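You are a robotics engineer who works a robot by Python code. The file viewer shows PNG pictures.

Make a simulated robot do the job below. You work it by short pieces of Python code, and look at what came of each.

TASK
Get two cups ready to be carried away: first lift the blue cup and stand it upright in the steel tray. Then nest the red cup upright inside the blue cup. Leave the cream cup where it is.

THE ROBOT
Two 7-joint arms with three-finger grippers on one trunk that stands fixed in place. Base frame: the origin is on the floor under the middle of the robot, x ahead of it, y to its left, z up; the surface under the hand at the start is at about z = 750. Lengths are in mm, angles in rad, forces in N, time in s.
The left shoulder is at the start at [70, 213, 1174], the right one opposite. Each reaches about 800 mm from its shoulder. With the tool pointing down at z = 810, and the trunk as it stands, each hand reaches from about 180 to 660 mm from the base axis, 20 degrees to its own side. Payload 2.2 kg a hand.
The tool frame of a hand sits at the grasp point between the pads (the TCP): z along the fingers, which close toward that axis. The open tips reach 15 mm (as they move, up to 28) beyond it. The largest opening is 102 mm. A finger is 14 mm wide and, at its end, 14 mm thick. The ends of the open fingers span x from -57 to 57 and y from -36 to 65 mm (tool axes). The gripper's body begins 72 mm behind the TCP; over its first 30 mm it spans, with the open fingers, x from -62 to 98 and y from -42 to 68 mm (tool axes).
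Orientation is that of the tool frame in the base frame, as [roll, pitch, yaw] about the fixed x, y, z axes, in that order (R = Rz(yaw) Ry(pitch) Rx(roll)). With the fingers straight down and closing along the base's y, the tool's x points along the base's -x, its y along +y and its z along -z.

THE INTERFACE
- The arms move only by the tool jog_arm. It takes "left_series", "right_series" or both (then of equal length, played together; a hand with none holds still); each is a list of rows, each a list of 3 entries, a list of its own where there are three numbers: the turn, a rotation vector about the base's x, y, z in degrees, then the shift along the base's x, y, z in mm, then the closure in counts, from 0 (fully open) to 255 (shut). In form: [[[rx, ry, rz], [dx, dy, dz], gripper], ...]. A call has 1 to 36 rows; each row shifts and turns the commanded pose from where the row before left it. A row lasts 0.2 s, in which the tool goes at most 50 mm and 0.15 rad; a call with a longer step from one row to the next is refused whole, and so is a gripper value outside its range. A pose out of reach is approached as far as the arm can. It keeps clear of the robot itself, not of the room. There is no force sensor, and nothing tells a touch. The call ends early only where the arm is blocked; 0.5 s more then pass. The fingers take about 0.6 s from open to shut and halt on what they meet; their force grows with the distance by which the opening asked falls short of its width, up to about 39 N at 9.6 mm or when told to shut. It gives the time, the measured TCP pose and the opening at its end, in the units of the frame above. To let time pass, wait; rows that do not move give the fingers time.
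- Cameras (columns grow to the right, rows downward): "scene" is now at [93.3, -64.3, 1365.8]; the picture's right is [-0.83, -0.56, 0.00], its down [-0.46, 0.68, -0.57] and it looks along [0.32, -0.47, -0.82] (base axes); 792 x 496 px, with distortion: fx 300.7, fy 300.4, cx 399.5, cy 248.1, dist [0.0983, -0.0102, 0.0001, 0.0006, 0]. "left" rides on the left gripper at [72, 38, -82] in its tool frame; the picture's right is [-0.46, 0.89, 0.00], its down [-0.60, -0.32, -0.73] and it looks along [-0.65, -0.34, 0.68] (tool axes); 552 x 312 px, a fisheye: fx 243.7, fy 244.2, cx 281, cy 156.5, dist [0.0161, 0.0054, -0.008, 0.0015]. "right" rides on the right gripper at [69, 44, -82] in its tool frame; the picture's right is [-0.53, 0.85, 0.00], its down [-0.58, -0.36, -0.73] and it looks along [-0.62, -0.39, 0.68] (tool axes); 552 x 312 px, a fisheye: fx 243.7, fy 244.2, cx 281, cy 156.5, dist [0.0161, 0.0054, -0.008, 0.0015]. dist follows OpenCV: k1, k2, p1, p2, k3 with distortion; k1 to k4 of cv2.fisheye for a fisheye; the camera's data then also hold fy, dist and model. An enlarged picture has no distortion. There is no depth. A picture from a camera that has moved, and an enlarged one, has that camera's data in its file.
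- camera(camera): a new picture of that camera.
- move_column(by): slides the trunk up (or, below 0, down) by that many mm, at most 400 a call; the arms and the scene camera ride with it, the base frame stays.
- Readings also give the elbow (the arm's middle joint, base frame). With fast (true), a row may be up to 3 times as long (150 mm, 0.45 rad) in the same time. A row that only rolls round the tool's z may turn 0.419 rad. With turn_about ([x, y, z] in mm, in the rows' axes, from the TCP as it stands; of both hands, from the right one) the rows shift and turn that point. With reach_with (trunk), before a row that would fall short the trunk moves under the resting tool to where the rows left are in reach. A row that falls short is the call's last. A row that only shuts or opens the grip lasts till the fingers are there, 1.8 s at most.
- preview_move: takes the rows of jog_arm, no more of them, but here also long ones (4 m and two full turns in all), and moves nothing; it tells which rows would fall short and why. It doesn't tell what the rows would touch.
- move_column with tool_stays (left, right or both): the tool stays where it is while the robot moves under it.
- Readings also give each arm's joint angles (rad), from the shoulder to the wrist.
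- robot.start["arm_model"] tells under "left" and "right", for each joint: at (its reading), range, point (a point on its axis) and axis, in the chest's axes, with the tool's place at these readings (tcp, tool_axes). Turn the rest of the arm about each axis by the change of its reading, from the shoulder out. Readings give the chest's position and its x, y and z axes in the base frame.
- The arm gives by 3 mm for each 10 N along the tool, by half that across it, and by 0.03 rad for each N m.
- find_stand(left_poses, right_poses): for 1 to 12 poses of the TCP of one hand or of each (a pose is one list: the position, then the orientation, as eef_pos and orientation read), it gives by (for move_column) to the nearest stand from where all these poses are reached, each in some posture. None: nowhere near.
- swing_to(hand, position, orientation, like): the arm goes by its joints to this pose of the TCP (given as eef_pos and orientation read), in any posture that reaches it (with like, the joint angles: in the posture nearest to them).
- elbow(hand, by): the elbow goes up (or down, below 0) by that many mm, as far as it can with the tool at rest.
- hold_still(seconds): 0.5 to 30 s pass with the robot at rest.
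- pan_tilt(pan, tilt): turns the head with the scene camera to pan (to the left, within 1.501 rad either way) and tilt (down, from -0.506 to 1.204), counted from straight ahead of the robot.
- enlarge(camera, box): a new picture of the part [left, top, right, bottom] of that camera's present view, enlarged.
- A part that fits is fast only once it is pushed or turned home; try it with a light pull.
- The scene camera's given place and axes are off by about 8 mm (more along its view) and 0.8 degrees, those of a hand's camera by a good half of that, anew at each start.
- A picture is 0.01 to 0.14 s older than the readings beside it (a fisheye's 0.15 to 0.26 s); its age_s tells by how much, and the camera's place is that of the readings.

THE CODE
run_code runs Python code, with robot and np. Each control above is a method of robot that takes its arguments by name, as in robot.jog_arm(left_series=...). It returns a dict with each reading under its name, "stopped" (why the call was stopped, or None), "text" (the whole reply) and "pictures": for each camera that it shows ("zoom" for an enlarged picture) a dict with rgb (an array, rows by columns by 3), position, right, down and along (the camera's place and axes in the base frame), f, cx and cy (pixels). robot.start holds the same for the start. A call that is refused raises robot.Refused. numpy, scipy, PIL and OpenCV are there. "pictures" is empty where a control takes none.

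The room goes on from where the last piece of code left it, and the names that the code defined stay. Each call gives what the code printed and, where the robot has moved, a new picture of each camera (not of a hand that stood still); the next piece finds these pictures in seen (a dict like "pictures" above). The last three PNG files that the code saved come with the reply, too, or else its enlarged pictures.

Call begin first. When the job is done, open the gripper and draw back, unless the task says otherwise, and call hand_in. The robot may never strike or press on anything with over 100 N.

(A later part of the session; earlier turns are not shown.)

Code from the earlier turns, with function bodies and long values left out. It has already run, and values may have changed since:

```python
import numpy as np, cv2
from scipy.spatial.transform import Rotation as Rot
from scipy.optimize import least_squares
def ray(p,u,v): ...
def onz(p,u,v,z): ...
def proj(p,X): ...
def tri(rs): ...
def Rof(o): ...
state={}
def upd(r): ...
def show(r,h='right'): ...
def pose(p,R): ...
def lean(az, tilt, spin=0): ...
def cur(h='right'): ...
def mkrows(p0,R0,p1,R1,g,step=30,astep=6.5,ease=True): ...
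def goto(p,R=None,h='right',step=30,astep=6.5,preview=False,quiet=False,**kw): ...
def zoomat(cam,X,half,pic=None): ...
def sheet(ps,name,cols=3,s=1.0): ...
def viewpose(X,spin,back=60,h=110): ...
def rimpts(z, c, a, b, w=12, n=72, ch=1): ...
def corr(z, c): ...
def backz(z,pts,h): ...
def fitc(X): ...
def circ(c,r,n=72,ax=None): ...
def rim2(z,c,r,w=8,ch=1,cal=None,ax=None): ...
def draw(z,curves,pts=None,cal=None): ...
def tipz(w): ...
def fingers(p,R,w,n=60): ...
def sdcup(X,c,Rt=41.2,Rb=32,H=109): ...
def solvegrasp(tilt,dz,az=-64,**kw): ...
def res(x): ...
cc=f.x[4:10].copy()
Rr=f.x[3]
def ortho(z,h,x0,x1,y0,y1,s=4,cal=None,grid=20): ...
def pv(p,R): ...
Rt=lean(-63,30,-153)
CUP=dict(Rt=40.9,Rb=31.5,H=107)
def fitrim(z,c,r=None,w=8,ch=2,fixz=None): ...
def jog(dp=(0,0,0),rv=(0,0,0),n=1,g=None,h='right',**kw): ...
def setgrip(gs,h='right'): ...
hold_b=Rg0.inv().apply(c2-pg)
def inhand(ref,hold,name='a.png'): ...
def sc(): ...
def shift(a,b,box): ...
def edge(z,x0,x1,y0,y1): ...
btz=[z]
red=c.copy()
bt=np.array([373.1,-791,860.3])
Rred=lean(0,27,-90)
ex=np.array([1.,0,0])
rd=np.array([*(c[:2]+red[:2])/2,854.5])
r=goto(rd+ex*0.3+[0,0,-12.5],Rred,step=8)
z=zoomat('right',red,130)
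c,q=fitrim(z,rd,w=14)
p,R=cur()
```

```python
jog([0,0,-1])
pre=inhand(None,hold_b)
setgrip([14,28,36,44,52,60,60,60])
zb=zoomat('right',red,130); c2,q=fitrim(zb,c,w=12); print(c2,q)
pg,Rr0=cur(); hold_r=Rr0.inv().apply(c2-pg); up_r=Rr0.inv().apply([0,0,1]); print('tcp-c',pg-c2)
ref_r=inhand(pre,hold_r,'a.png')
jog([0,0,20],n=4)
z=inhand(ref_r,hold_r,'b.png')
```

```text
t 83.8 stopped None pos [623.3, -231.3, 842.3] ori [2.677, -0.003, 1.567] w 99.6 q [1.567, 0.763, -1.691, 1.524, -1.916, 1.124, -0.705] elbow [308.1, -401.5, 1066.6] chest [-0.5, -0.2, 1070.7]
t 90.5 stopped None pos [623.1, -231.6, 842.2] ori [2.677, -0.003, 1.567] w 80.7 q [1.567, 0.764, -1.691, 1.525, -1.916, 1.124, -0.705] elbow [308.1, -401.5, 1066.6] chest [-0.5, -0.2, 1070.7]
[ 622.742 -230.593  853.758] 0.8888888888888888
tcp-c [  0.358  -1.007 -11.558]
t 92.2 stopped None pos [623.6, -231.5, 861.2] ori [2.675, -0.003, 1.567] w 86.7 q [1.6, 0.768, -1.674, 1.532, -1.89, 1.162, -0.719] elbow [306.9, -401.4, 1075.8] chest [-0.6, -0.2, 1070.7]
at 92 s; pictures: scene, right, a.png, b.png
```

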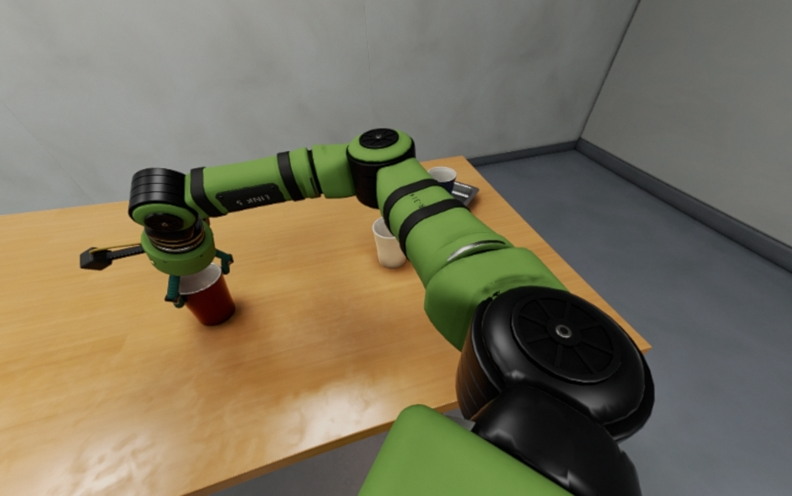

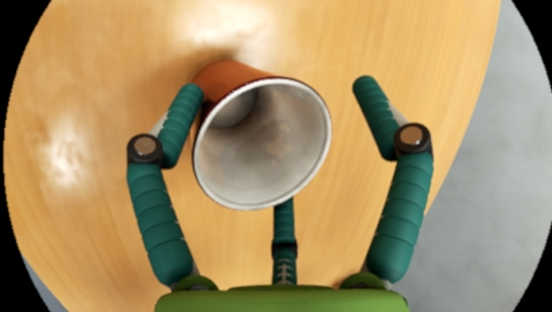

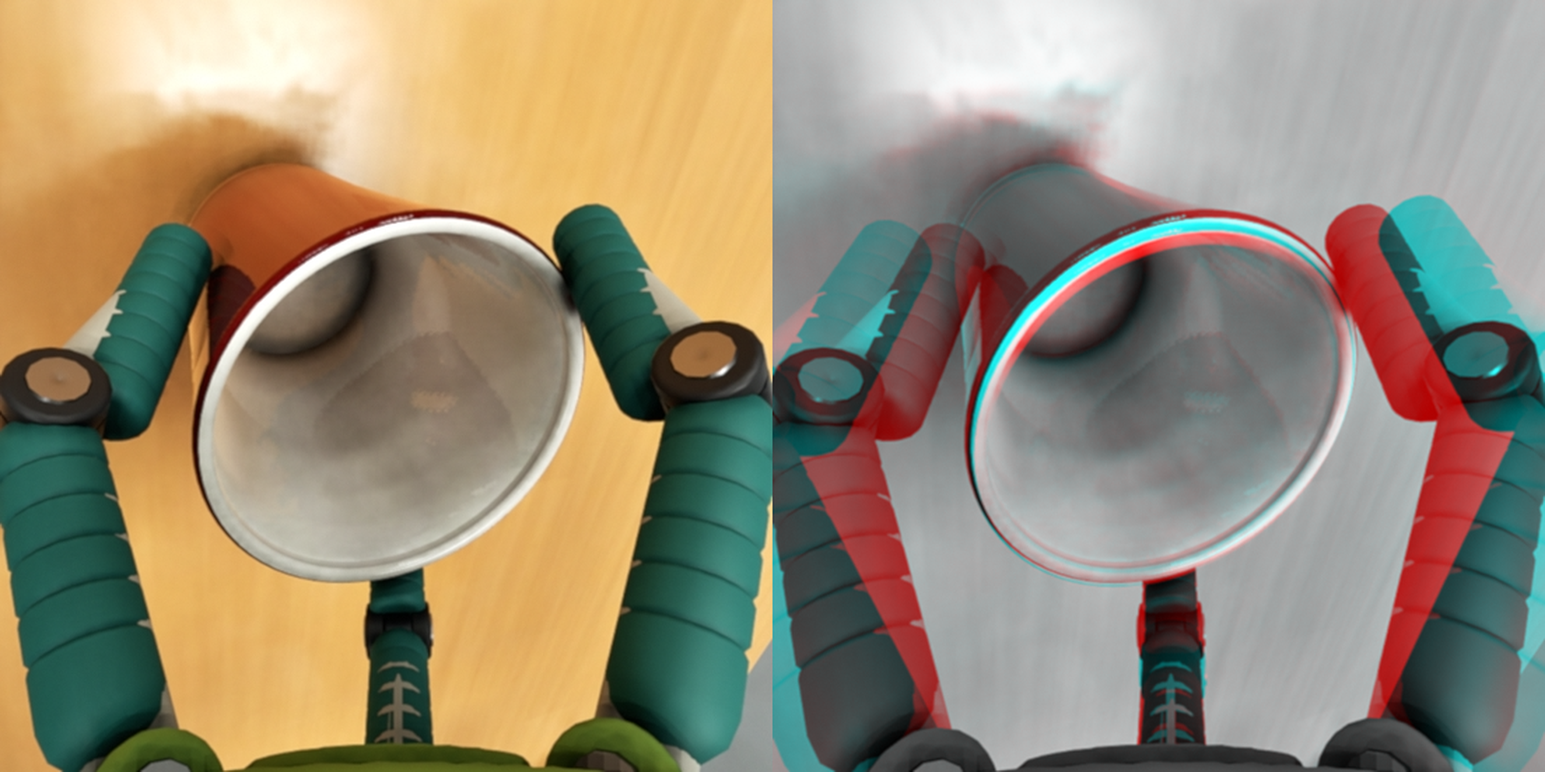

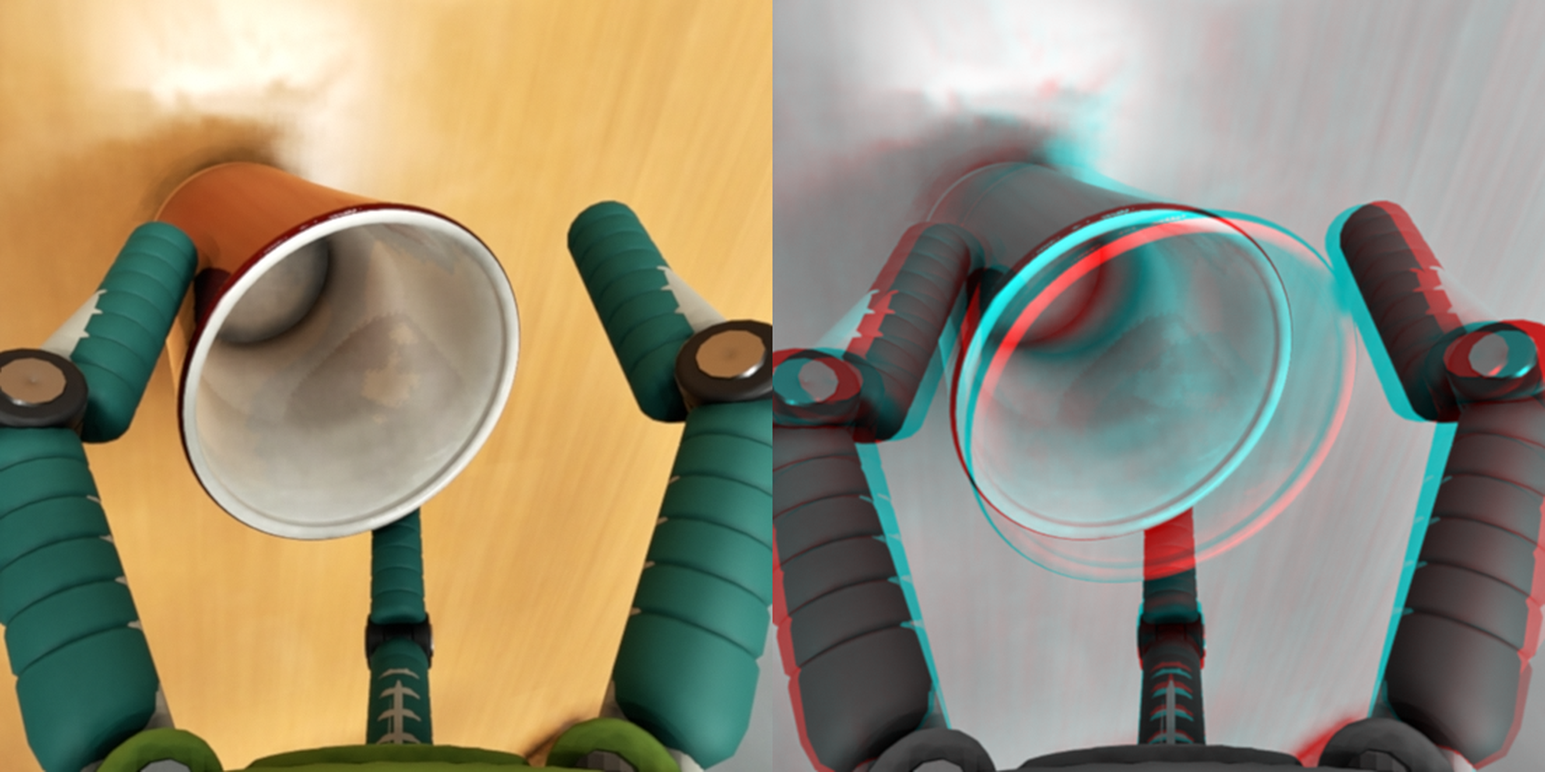

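```python
def fit5(z,c,w=14,r=None,tl=(0,0)):
    r=r or Rr; zz=corr(z,cc); x=np.r_[c,tl]
    for ww in (w,8,5):
        pts=rim2(z,x[:3],r,w=ww,ch=2,cal=cc,ax=Rot.from_rotvec([x[3],x[4],0]))
        d=((pts[:,0]-zz['cx'])/zz['f'])[:,None]*zz['right']+((pts[:,1]-zz['cy'])/zz['f'])[:,None]*zz['down']+zz['along']
        def rs(x):
            n=Rot.from_rotvec([x[3],x[4],0]).apply([0,0,1])
            X=zz['position']+d*(((x[:3]-zz['position'])@n)/(d@n))[:,None]
            return np.linalg.norm(X-x[:3],axis=1)-r
        g=least_squares(rs,x,loss='cauchy',f_scale=0.2,x_scale=[1,1,1,.02,.02]); x=g.x
    z['rim']=pts
    return x,float(np.mean(np.abs(g.fun)<0.3))
def d5(z,x): return draw(z,[circ(x[:3],Rr,ax=Rot.from_rotvec([x[3],x[4],0]))],z['rim'],cc)
for nm,zq,c0 in (('pre',pre,red),('closed',ref_r,c2),('now',z,c2)):
    x,q=fit5(zq,c0,w=20); print(nm,x[:3],np.degrees(x[3:]),q)
zs=zoomat('scene',[623,-231,820],55)
sheet([d5(z,x),zs],'a.png')
```

```text
pre [ 621.76  -232.433  852.826] [-0.139 -0.233] 0.9444444444444444
closed [ 622.677 -230.646  853.652] [-0.113 -0.299] 0.8333333333333334
now [ 619.826 -231.526  858.326] [2.792 3.028] 0.9583333333333334
at 95 s; pictures: a.png
```

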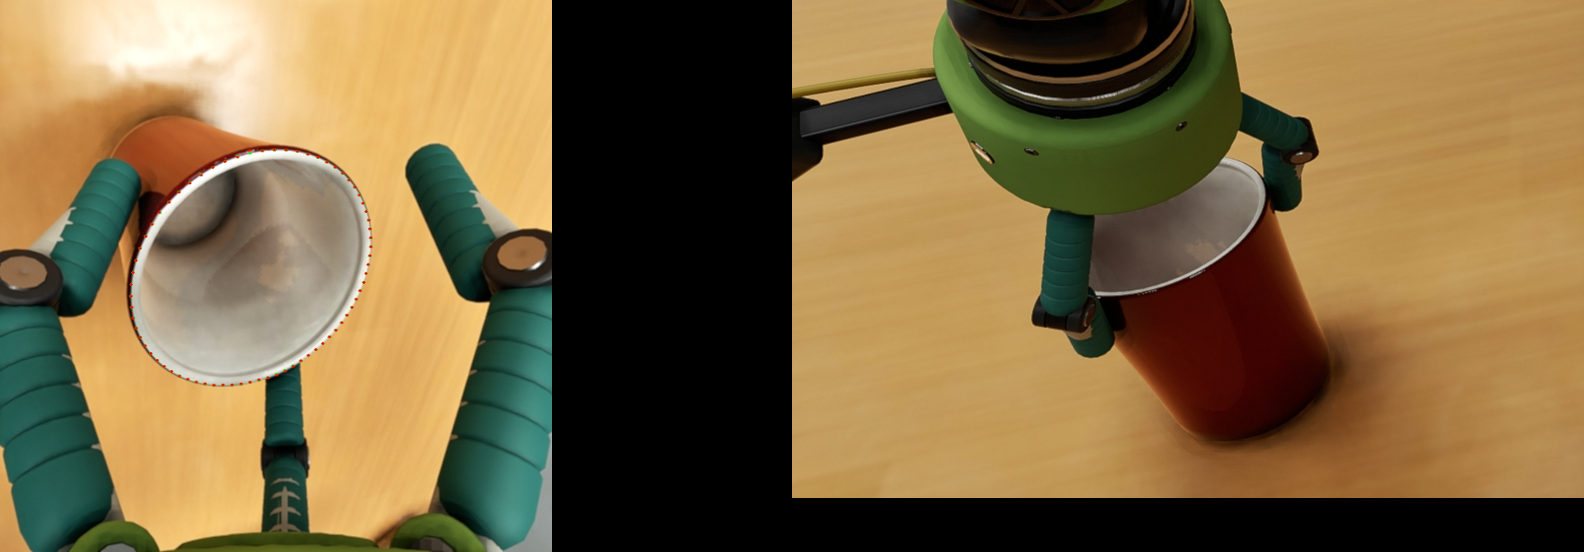

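```python
jog([0,0,-4.5],n=2)
z=inhand(None,hold_r); x1,q=fit5(z,x[:3]-[0,0,4],w=14,tl=x[3:]); print(x1[:3],np.degrees(x1[3:]),q)
setgrip([45,32,20,8,0])
r=upd(robot.hold_still(seconds=1))
z=inhand(None,hold_r); x2,q=fit5(z,x1[:3],w=22); print(x2[:3],np.degrees(x2[3:]),q)
sheet([d5(z,x2)],'a.png',s=1.4)
```

```text
t 97.3 stopped None pos [623.2, -231.0, 861.4] ori [2.672, 0.001, 1.567] w 86.1 q [1.599, 0.764, -1.676, 1.532, -1.897, 1.164, -0.714] elbow [306.9, -401.4, 1075.8] chest [-1.4, 0.7, 1070.5]
[ 616.132 -231.441  857.139] [2.549 0.339] 0.9305555555555556
t 104.0 stopped None pos [622.7, -230.9, 856.4] ori [2.676, 0.002, 1.568] w 99.5 q [1.59, 0.766, -1.677, 1.531, -1.899, 1.155, -0.716] elbow [305.6, -400.7, 1073.8] chest [1.1, -0.7, 1071.7]
[ 616.201 -229.463  855.882] [-0.031 -0.25 ] 0.9305555555555556
at 105 s; pictures: scene, right, a.png
```

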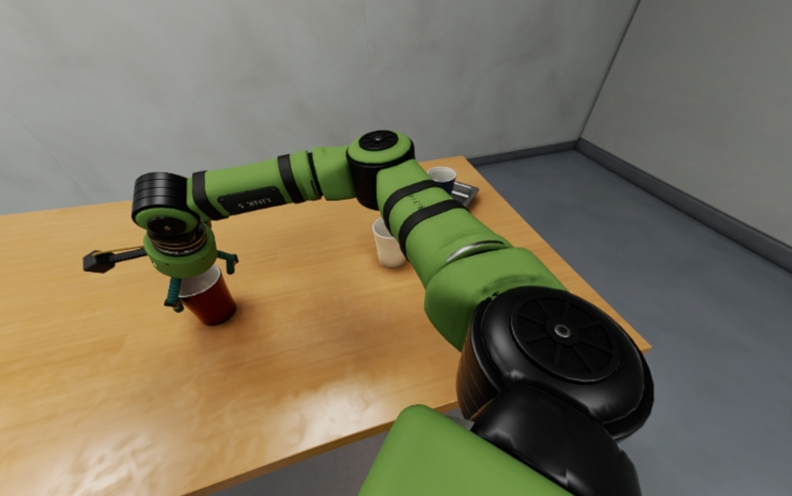

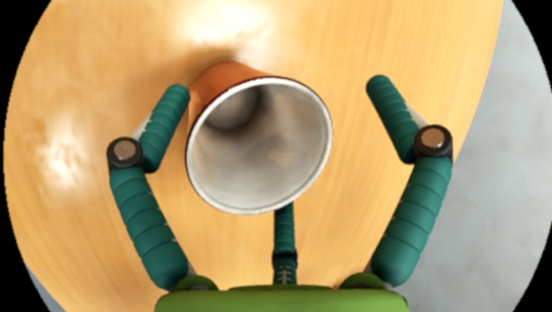

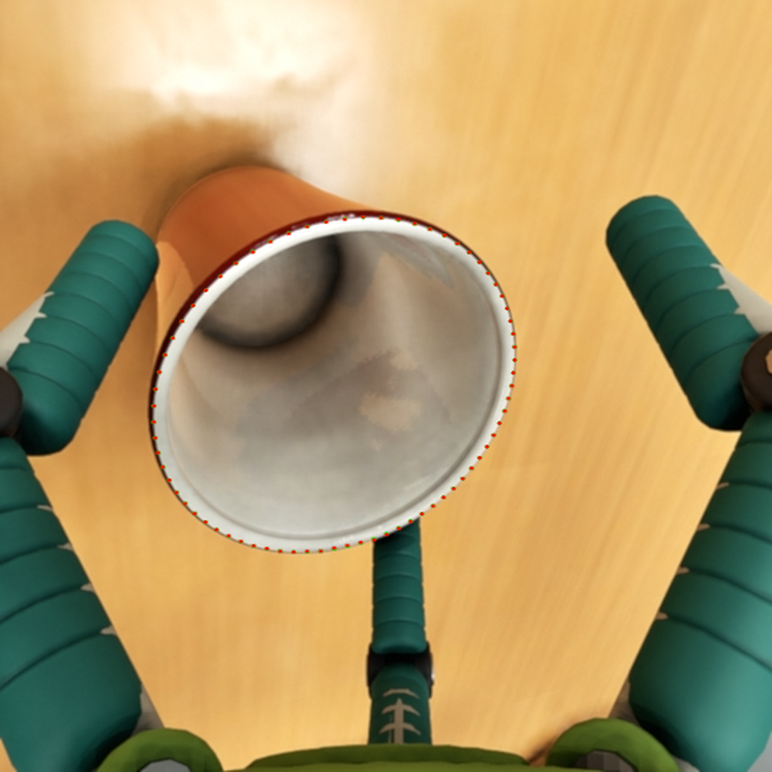

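```python
print(solvegrasp(27,-18,**CUP))
rd=np.array([616.2,-229.6,854.6])
r=goto(rd+ex*0+[0,0,0],Rred,step=5)
r=goto(rd+ex*2.8+[0,0,-18],Rred,step=7)
z=inhand(None,hold_r); x2,q=fit5(z,rd,w=14); print(x2[:3],np.degrees(x2[3:]),q)
c,q=fitrim(z,x2[:3],w=8); print(c,q)
p,R=cur(); print('gaps',[round(sdcup(F,c,**CUP).min(),1) for F in fingers(p,R,100)],'tcp-c',p-c)
sheet([draw(z,[circ(c,Rr)],z['rim'],cc)],'a.png',s=1.4)
```

```text
(array([ 2.93 , 83.998]), array([-0.,  0.,  0.]), [([23.1, -47.4, -7.8], 12.1), ([-43.7, -7.1, -41.2], 0.0), ([32.6, 30.1, -41.2], 0.0)])
t 106.3 stopped None pos [617.5, -229.5, 855.1] ori [2.67, -0.003, 1.572] w 99.5 q [1.588, 0.785, -1.679, 1.573, -1.915, 1.15, -0.695] elbow [301.5, -406.1, 1069.8] chest [1.1, -0.7, 1071.7]
t 107.5 stopped None pos [617.9, -229.5, 836.9] ori [2.67, -0.002, 1.573] w 99.5 q [1.553, 0.777, -1.688, 1.555, -1.941, 1.119, -0.686] elbow [302.9, -403.9, 1064.7] chest [1.1, -0.7, 1071.7]
[ 616.041 -229.116  852.371] [-0.096 -0.323] 0.9027777777777778
[ 616.1   -229.111  852.452] 0.9027777777777778
gaps [np.float64(8.1), np.float64(8.7), np.float64(8.1)] tcp-c [  1.8    -0.389 -15.552]
at 108 s; pictures: scene, right, a.png
```

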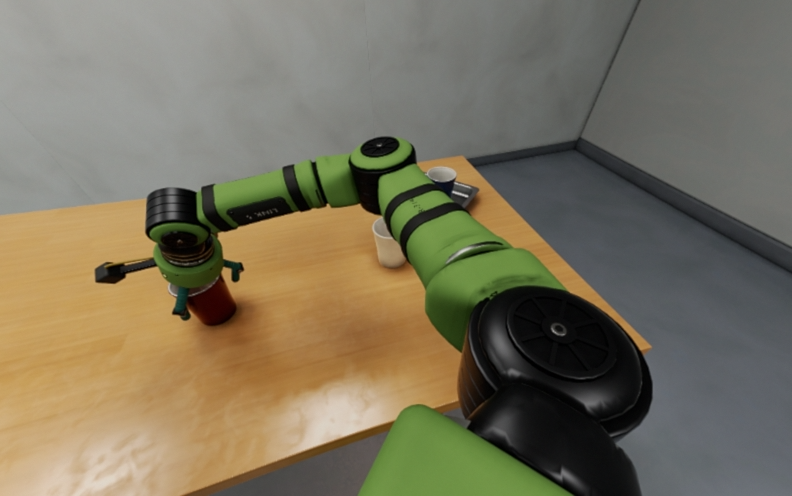

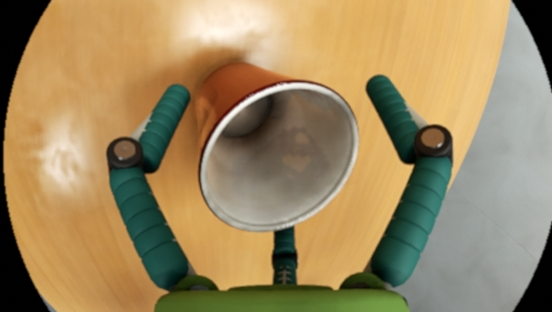

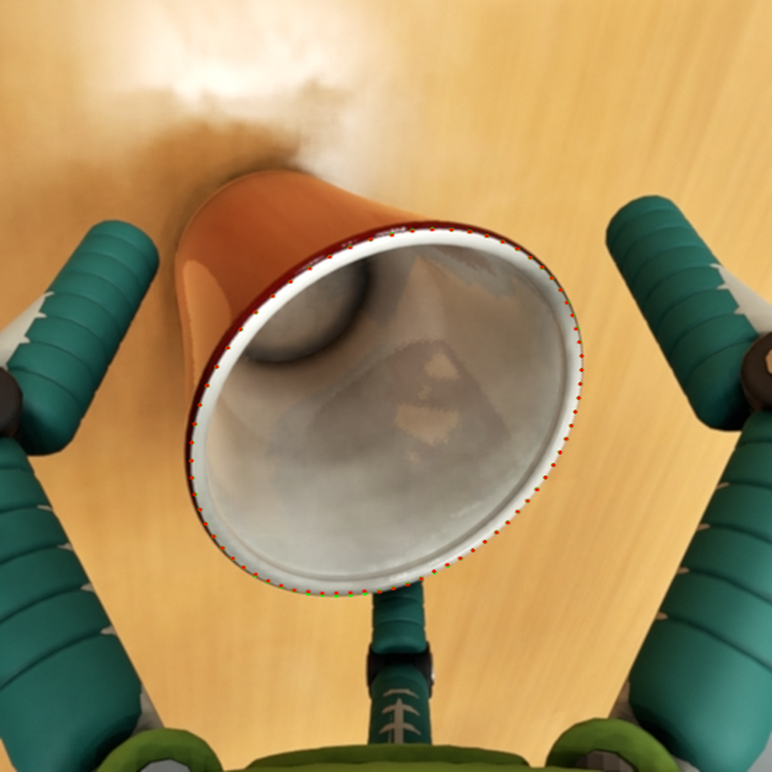

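```python
jog([1.5,0,-4],n=2)
setgrip([14,28,38,47,56,56])
def rel(name=None):
    global hold_r
    p,R=cur(); z=inhand(None,hold_r); x,q=fit5(z,p+R.apply(hold_r),w=14)
    print('   cup-tcp',x[:3]-p,'tilt',np.degrees(x[3:]),'q',round(q,2),'w',state['right_grip_width'])
    if name: sheet([d5(z,x)],name,s=1.4)
    return x,z
p,R=cur(); hold_r=R.inv().apply([-3,0,19.])
x,ref_r=rel(); hold_r=R.inv().apply(x[:3]-p); Rr0=R; pg=p
for dz in (3,4,6,10):
    jog([0,0,dz],n=2); x,z=rel('a.png')
    if abs(state['right_grip_width']-81.3)>2: break
```

```text
t 108.4 stopped None pos [618.3, -229.0, 833.8] ori [2.67, -0.002, 1.573] w 99.5 q [1.546, 0.771, -1.689, 1.546, -1.946, 1.112, -0.686] elbow [306.7, -400.4, 1063.2] chest [1.1, -0.7, 1071.7]
t 110.4 stopped None pos [618.5, -228.7, 834.0] ori [2.67, -0.004, 1.571] w 81.0 q [1.546, 0.771, -1.688, 1.545, -1.944, 1.112, -0.686] elbow [306.7, -400.4, 1063.2] chest [0.9, -0.6, 1071.8]
   cup-tcp [-1.854  0.096 22.599] tilt [-0.129 -0.173] q 0.83 w 81.0
t 111.2 stopped None pos [621.1, -230.5, 833.3] ori [2.671, -0.002, 1.571] w 81.0 q [1.546, 0.771, -1.688, 1.545, -1.943, 1.114, -0.689] elbow [306.7, -400.4, 1063.2] chest [1.4, -0.8, 1071.6]
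   cup-tcp [-3.498 -0.077 21.799] tilt [-0.311 -0.315] q 0.81 w 81.0
t 112.0 stopped None pos [620.3, -230.6, 838.0] ori [2.67, -0.004, 1.573] w 81.0 q [1.555, 0.771, -1.684, 1.546, -1.939, 1.121, -0.691] elbow [303.6, -403.7, 1062.2] chest [1.4, -0.8, 1071.7]
   cup-tcp [-3.768  0.987 22.483] tilt [-0.228 -0.479] q 0.79 w 81.0
t 112.8 stopped None pos [620.5, -230.4, 846.6] ori [2.669, -0.004, 1.572] w 81.0 q [1.566, 0.777, -1.677, 1.552, -1.929, 1.133, -0.696] elbow [304.0, -402.5, 1065.2] chest [1.3, -0.8, 1071.7]
   cup-tcp [-5.027 -0.278 21.674] tilt [-0.235 -0.487] q 0.81 w 81.0
t 113.8 stopped None pos [621.1, -229.9, 855.6] ori [2.669, -0.004, 1.572] w 81.0 q [1.581, 0.777, -1.669, 1.553, -1.915, 1.154, -0.703] elbow [302.0, -406.0, 1072.9] chest [1.4, -0.8, 1071.7]
   cup-tcp [-4.191  0.309 22.638] tilt [-0.329 -0.568] q 0.82 w 81.0
at 114 s; pictures: scene, right, a.png
```

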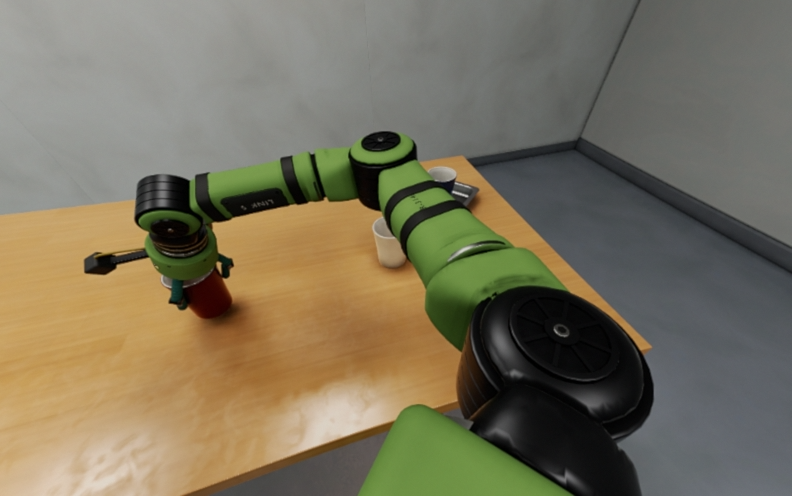

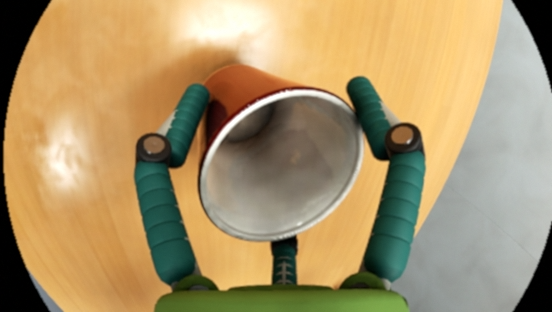

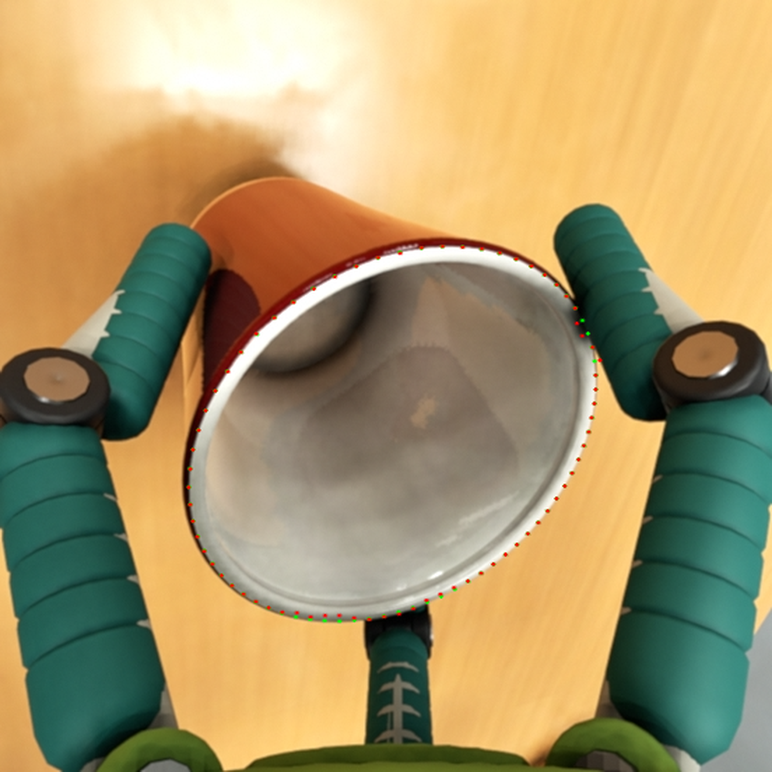

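```python
r=upd(robot.hold_still(seconds=2))
z=inhand(ref_r,hold_r,'a.png'); s=shift(ref_r,z,(250,160,400,215)); print(s,state['right_grip_width'])
if np.abs(s).max()<3 and abs(state['right_grip_width']-81)<1:
    r=upd(robot.move_column(by=45)); show(r)
    r=goto(np.array([615,-235,975.]),Rr0,step=18)
    z=inhand(ref_r,hold_r,'a.png'); print(shift(ref_r,z,(250,160,400,215)))
Rn=Rot.from_euler('z',-62.3,degrees=True)*Rr0
en=np.array([np.cos(np.radians(-62.3)),np.sin(np.radians(-62.3)),0])
print(pv(np.array([*(bt+en*3.5)[:2],970]),Rn))
```

```text
[-0.511  0.096] 81.0
t 116.9 stopped None pos [620.4, -229.9, 899.5] ori [2.67, -0.003, 1.573] w 81.0 q [1.593, 0.775, -1.686, 1.555, -1.908, 1.147, -0.7] elbow [308.6, -402.0, 1116.4] chest [1.0, -0.0, 1114.7]
t 118.6 stopped None pos [615.2, -234.1, 974.8] ori [2.67, -0.003, 1.573] w 81.0 q [1.716, 0.796, -1.616, 1.571, -1.805, 1.293, -0.759] elbow [299.5, -408.2, 1146.2] chest [0.8, -0.1, 1114.8]
[-0.618  0.138]
every row is in reach
at 119 s; pictures: scene, right, left, a.png
```

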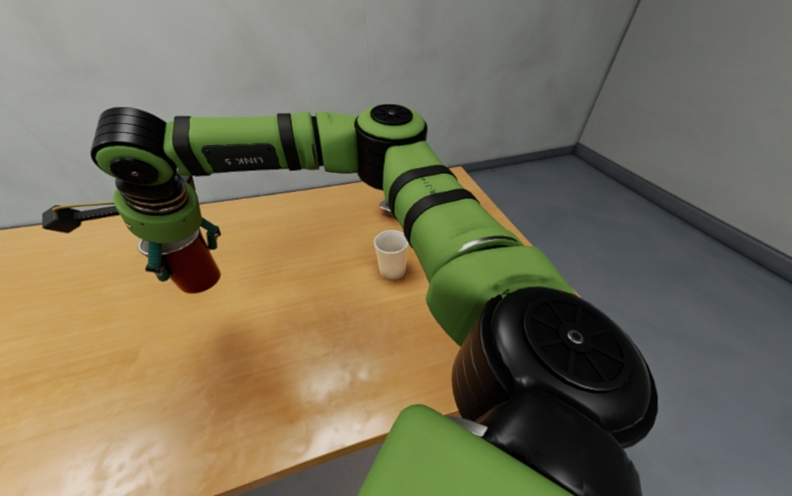

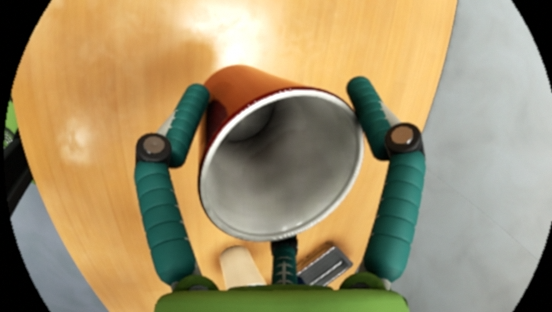

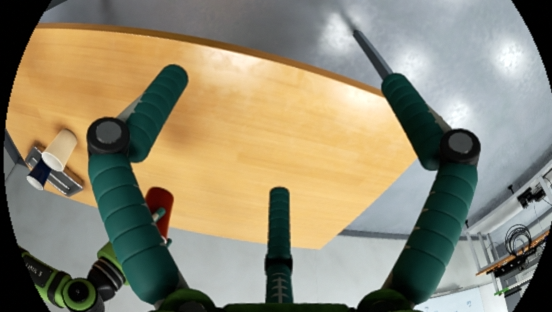

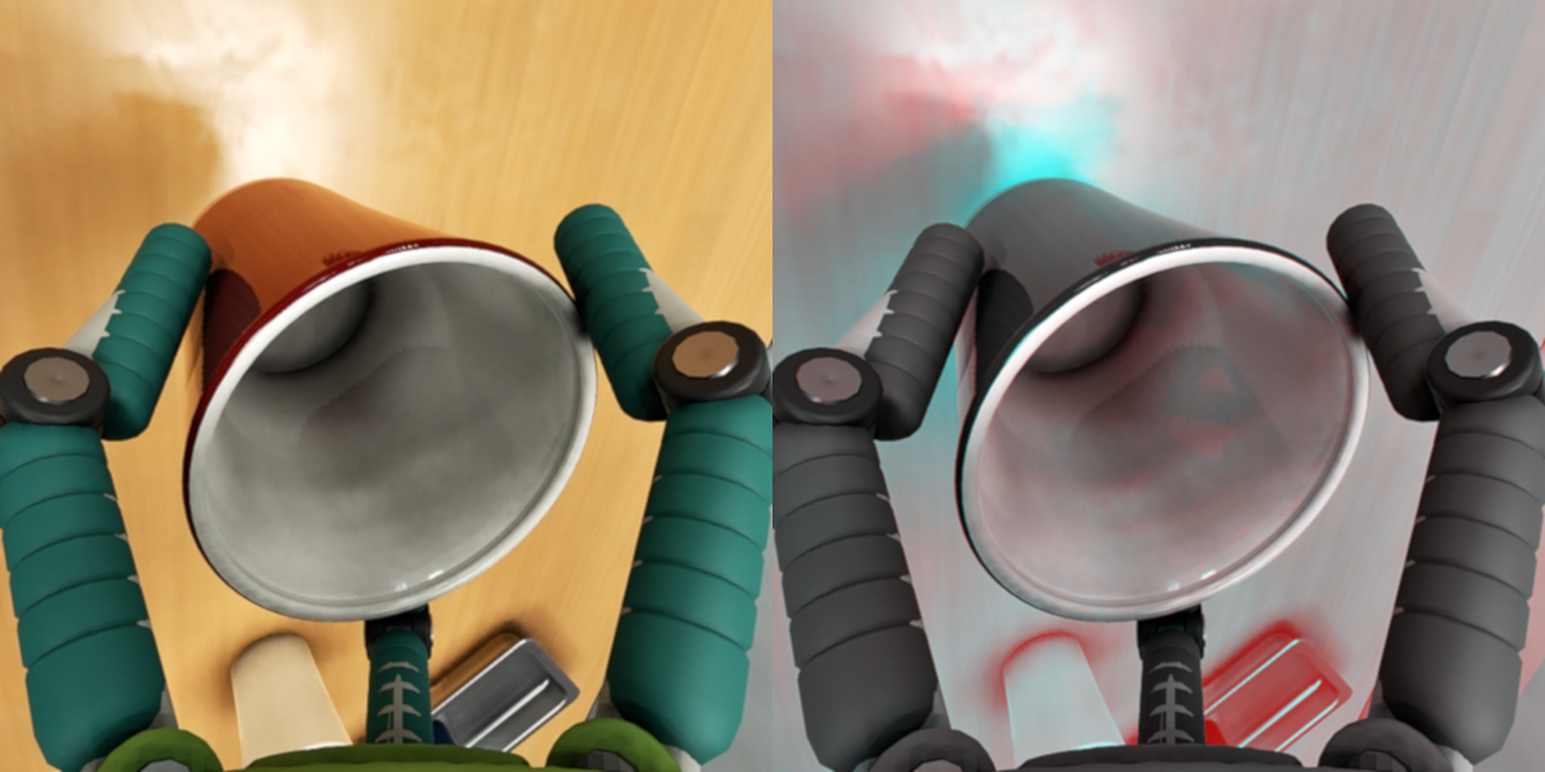

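```python
r=goto(np.array([*(bt+en*3.5)[:2],975]),Rn,step=22,astep=3)
z=inhand(ref_r,hold_r,'a.png'); print(shift(ref_r,z,(250,160,400,215)))
zs=zoomat('scene',[373,-791,860],45); sheet([zs],'b.png')
```

```text
t 125.1 stopped None pos [374.5, -795.1, 975.8] ori [2.668, 0.002, 0.48] w 81.0 q [1.709, 1.438, -1.497, 0.747, -1.895, 1.288, -1.171] elbow [136.8, -508.7, 1127.9] chest [0.1, -1.2, 1115.6]
[-0.856  0.146]
at 125 s; pictures: scene, right, a.png, b.png
```

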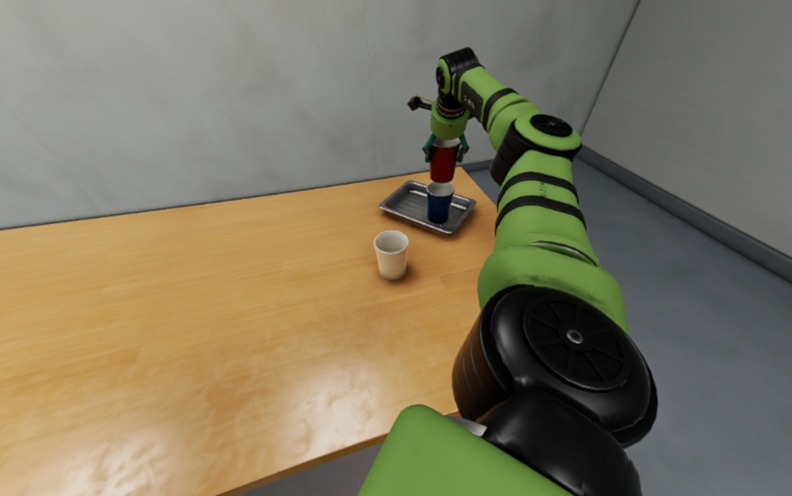

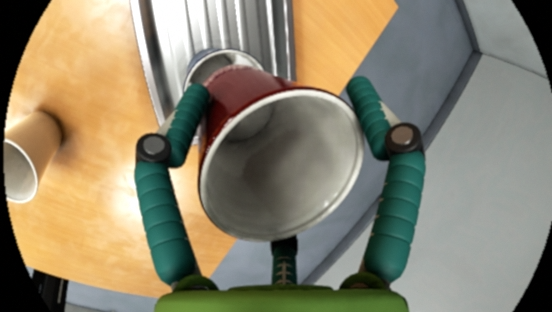

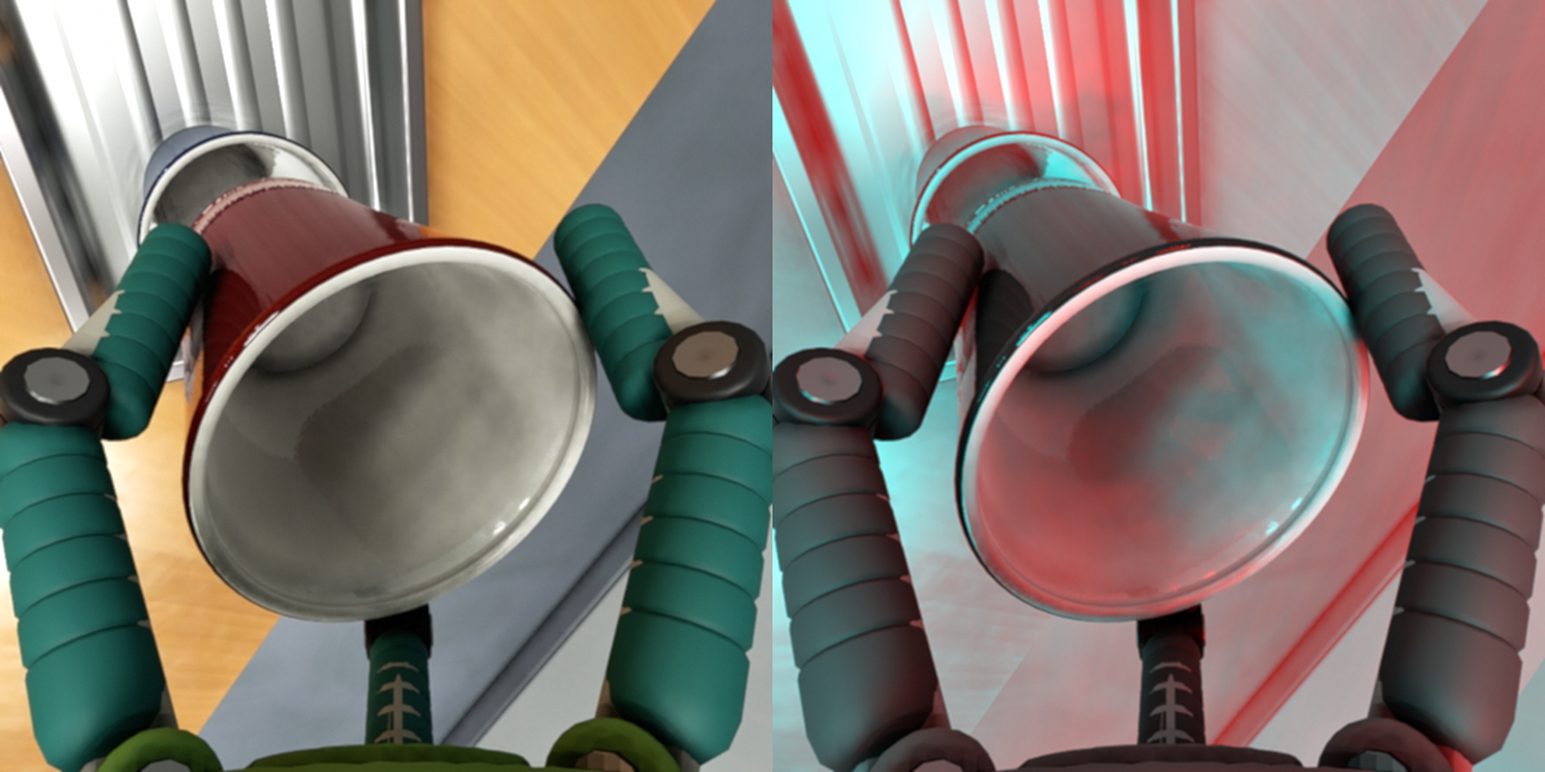

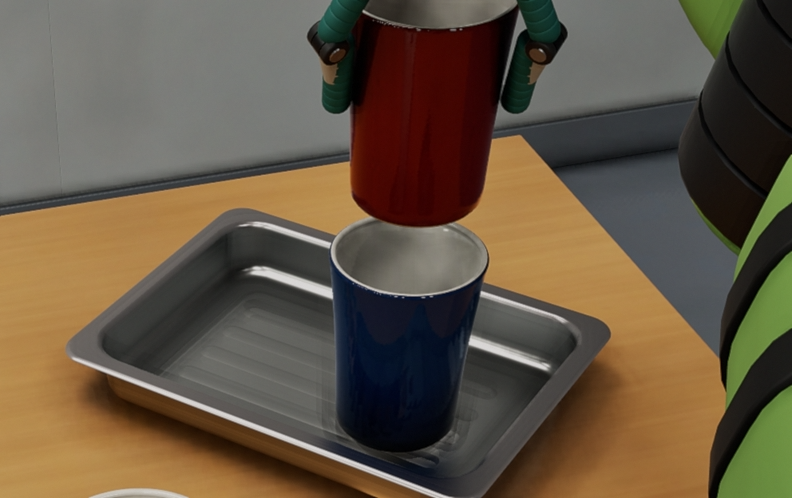

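```python
jog([0,0,-20],n=3)
def blue_arc(z,c0,w=8):
    zz=corr(z,cc); c=np.array(c0,float); cam=zz['position']
    t=np.linspace(0,2*np.pi,72,endpoint=False); a0=np.arctan2(cam[1]-c[1],cam[0]-c[0])
    d=np.degrees((t-a0+np.pi)%(2*np.pi)-np.pi)
    for ww in (w,4):
        pts=rim2(z,c,Rr,w=ww,ch=0,cal=cc); m=(d>-80)&(d<45); pts=pts[m]
        def rs(x):
            X=backz(zz,pts,c[2]); return np.hypot(X[:,0]-x[0],X[:,1]-x[1])-Rr
        g=least_squares(rs,c[:2],loss='cauchy',f_scale=0.2); c[:2]=g.x
    return c,pts,float(np.mean(np.abs(g.fun)<0.4))
def align(name='a.png'):
    p,R=cur(); z=inhand(None,hold_r); x,q=fit5(z,p+R.apply(hold_r),w=14)
    zb=robot.enlarge(camera='right',box=[170,30,330,150])['pictures']['zoom']
    cb,pts,qb=blue_arc(zb,bt,w=10)
    n=Rot.from_rotvec([x[3],x[4],0]).apply([0,0,1])
    print('red rim',x[:3],'tilt',np.degrees(x[3:]),round(q,2),'| blue',cb,round(qb,2),'| rim off',(x[:3]-cb),'base off',(x[:3]-107*n-cb))
    zs=robot.enlarge(camera='scene',box=[415,135,470,230])['pictures']['zoom']
    sheet([draw(zb,[circ(cb,Rr),circ(x[:3]-104*n,31.6)],pts,cc),zs],name,s=1.3)
    return x,cb,zs
x,cb,zs=align()
```

```text
t 126.1 stopped None pos [373.6, -793.7, 956.1] ori [2.668, 0.001, 0.48] w 81.0 q [1.648, 1.456, -1.517, 0.773, -1.848, 1.234, -1.143] elbow [132.5, -508.3, 1122.6] chest [0.1, -1.3, 1115.6]
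red rim [ 373.2   -789.646  978.121] tilt [-0.403  0.253] 0.78 | blue [ 374.629 -789.388  860.3  ] 1.0 | rim off [ -1.429  -0.258 117.821] base off [-1.901 -1.011 10.824]
at 126 s; pictures: scene, right
```

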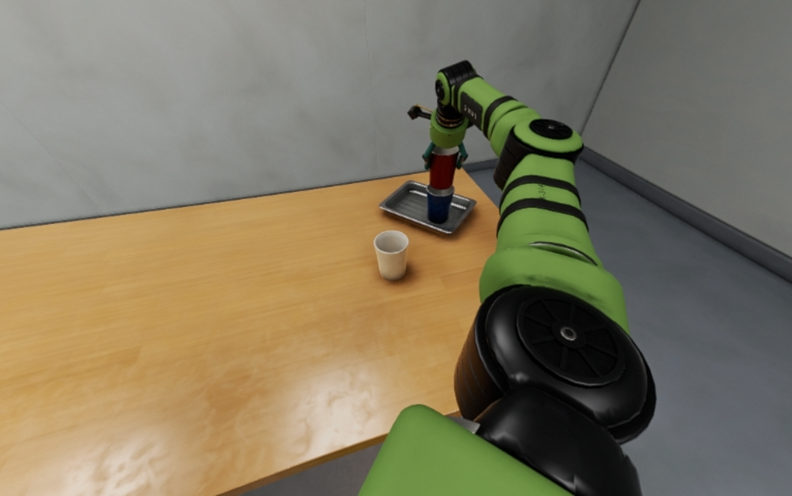

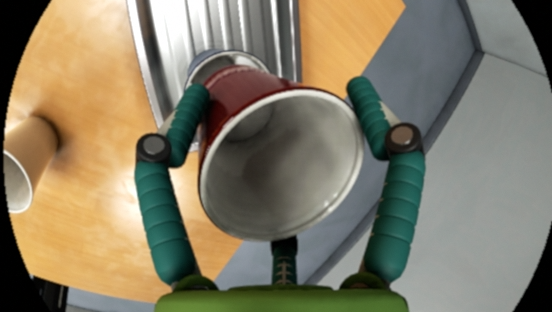

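```python
jog([1.6,0.4,-12],n=2)
x,cb,zs=align('c1.png')
```

```text
t 127.0 stopped None pos [375.9, -794.3, 943.8] ori [2.668, 0.001, 0.478] w 81.0 q [1.609, 1.454, -1.531, 0.768, -1.819, 1.196, -1.134] elbow [133.0, -508.2, 1117.8] chest [0.1, -1.3, 1115.6]
red rim [ 374.769 -790.561  966.039] tilt [-0.485  0.273] 0.78 | blue [ 375.165 -790.801  860.3  ] 0.92 | rim off [ -0.396   0.24  105.739] base off [-0.906 -0.667 -1.256]
at 127 s; pictures: scene, right
```

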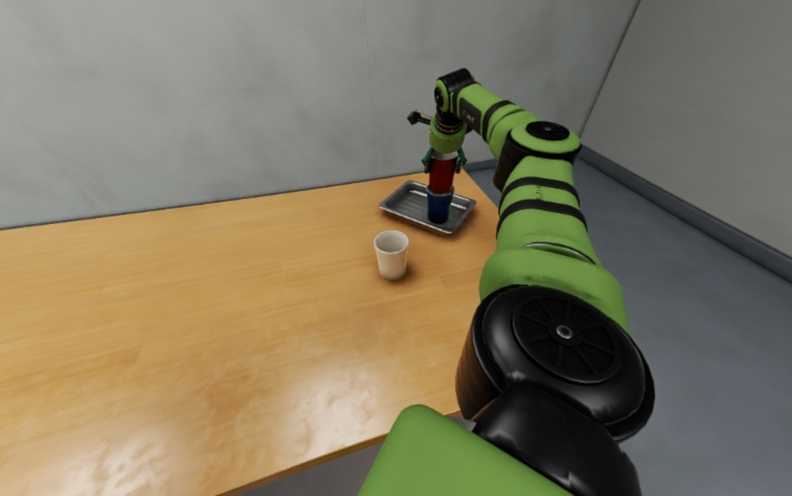

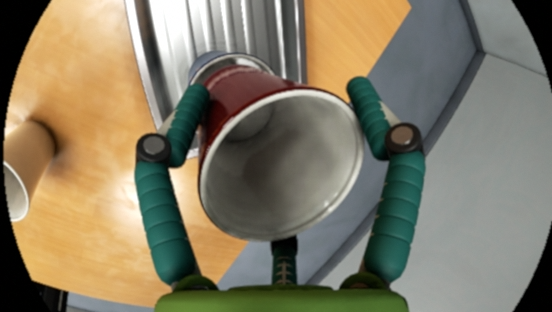

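View /workdir/runs/start0/c1.png

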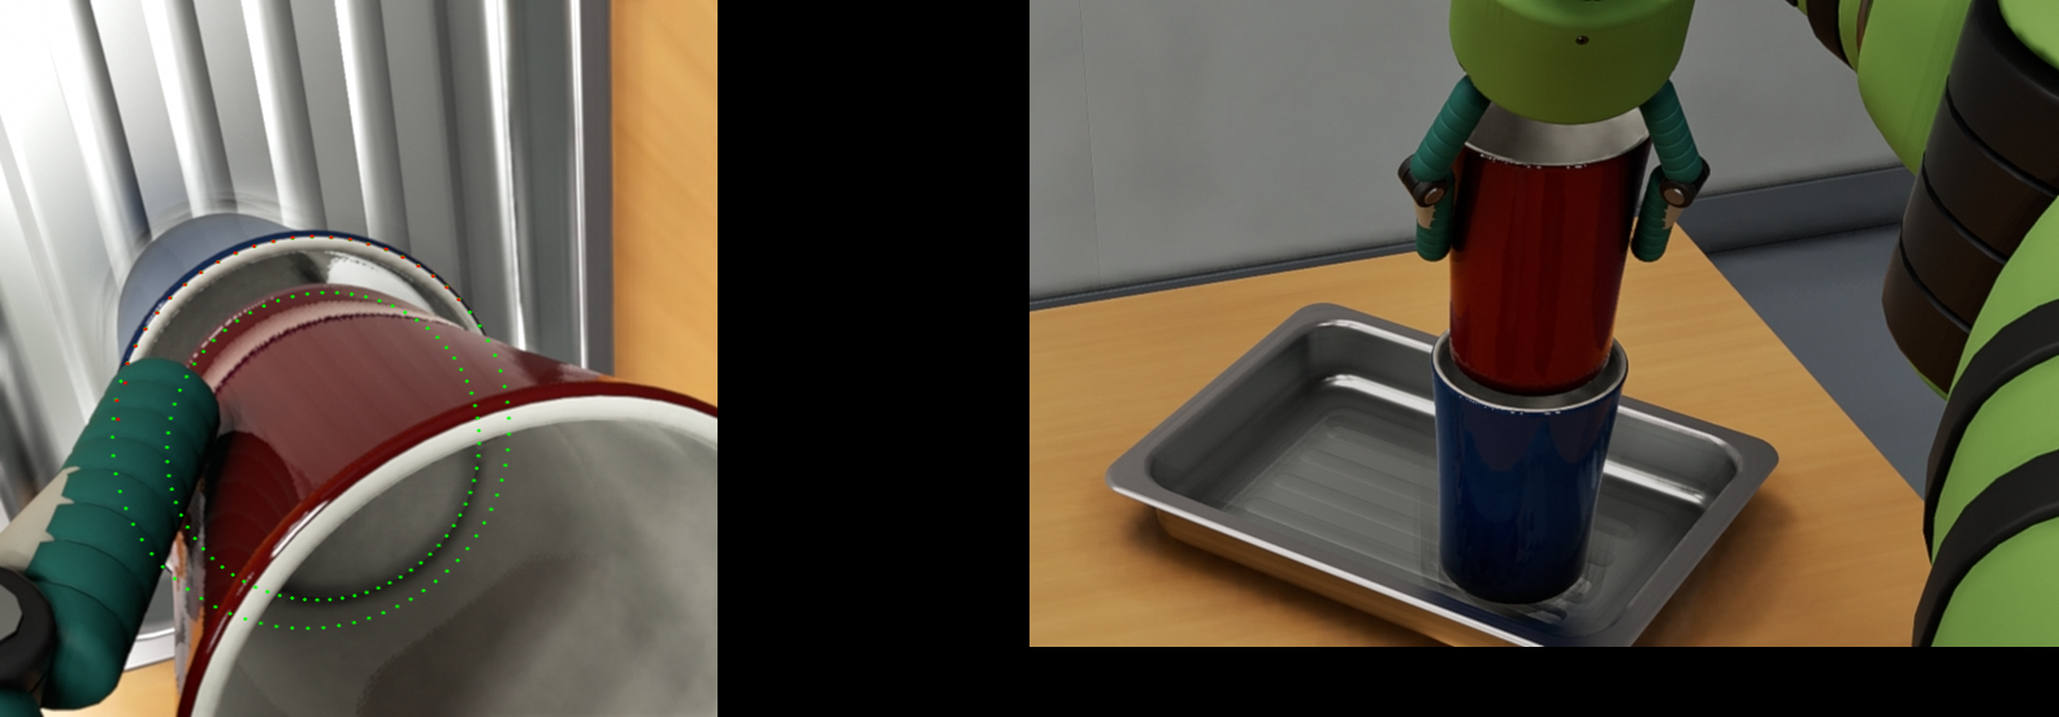

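```python
def align(name='a.png',w=8):
    p,R=cur(); z=inhand(None,hold_r); x,q=fit5(z,p+R.apply(hold_r),w=14)
    zb=robot.enlarge(camera='right',box=[170,30,330,150])['pictures']['zoom']
    cb,pts,qb=blue_arc(zb,bt+[1,0,0],w=w)
    print('tilt',np.degrees(x[3:]),round(q,2),'| blue',cb,round(qb,2),'| rim off',(x[:3]-cb),'inhand',shift(ref_r,z,(250,160,400,215)))
    zs=robot.enlarge(camera='scene',box=[420,160,462,228])['pictures']['zoom']
    sheet([draw(zb,[circ(cb,Rr)],pts,cc),zs],name)
    return x,cb,zs
jog([0.4,0,-22],n=4)
x,cb,zs=align('c2.png')
if np.abs((x[:3]-cb)[:2]).max()<3:
    jog([*(-(x[:3]-cb)[:2]*0.6),-20],n=4)
    x,cb,zs=align('c3.png')
```

```text
t 128.3 stopped None pos [375.6, -795.4, 923.6] ori [2.668, 0.001, 0.478] w 81.0 q [1.545, 1.454, -1.552, 0.766, -1.768, 1.131, -1.119] elbow [131.8, -510.6, 1114.0] chest [0.1, -1.3, 1115.6]
tilt [-0.484  0.41 ] 0.78 | blue [ 373.26  -792.038  860.3  ] 0.92 | rim off [ 1.224  0.715 84.164] inhand [-0.65   0.037]
t 129.6 stopped None pos [374.6, -793.4, 902.2] ori [2.668, 0.001, 0.478] w 80.8 q [1.482, 1.452, -1.573, 0.766, -1.717, 1.07, -1.107] elbow [136.4, -508.7, 1111.5] chest [0.1, -1.3, 1115.6]
tilt [-0.466  0.376] 0.78 | blue [ 373.241 -790.218  860.3  ] 0.92 | rim off [ 0.526  0.27  64.519] inhand [-0.657  0.029]
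at 130 s; pictures: scene, right, c2.png, c3.png
```

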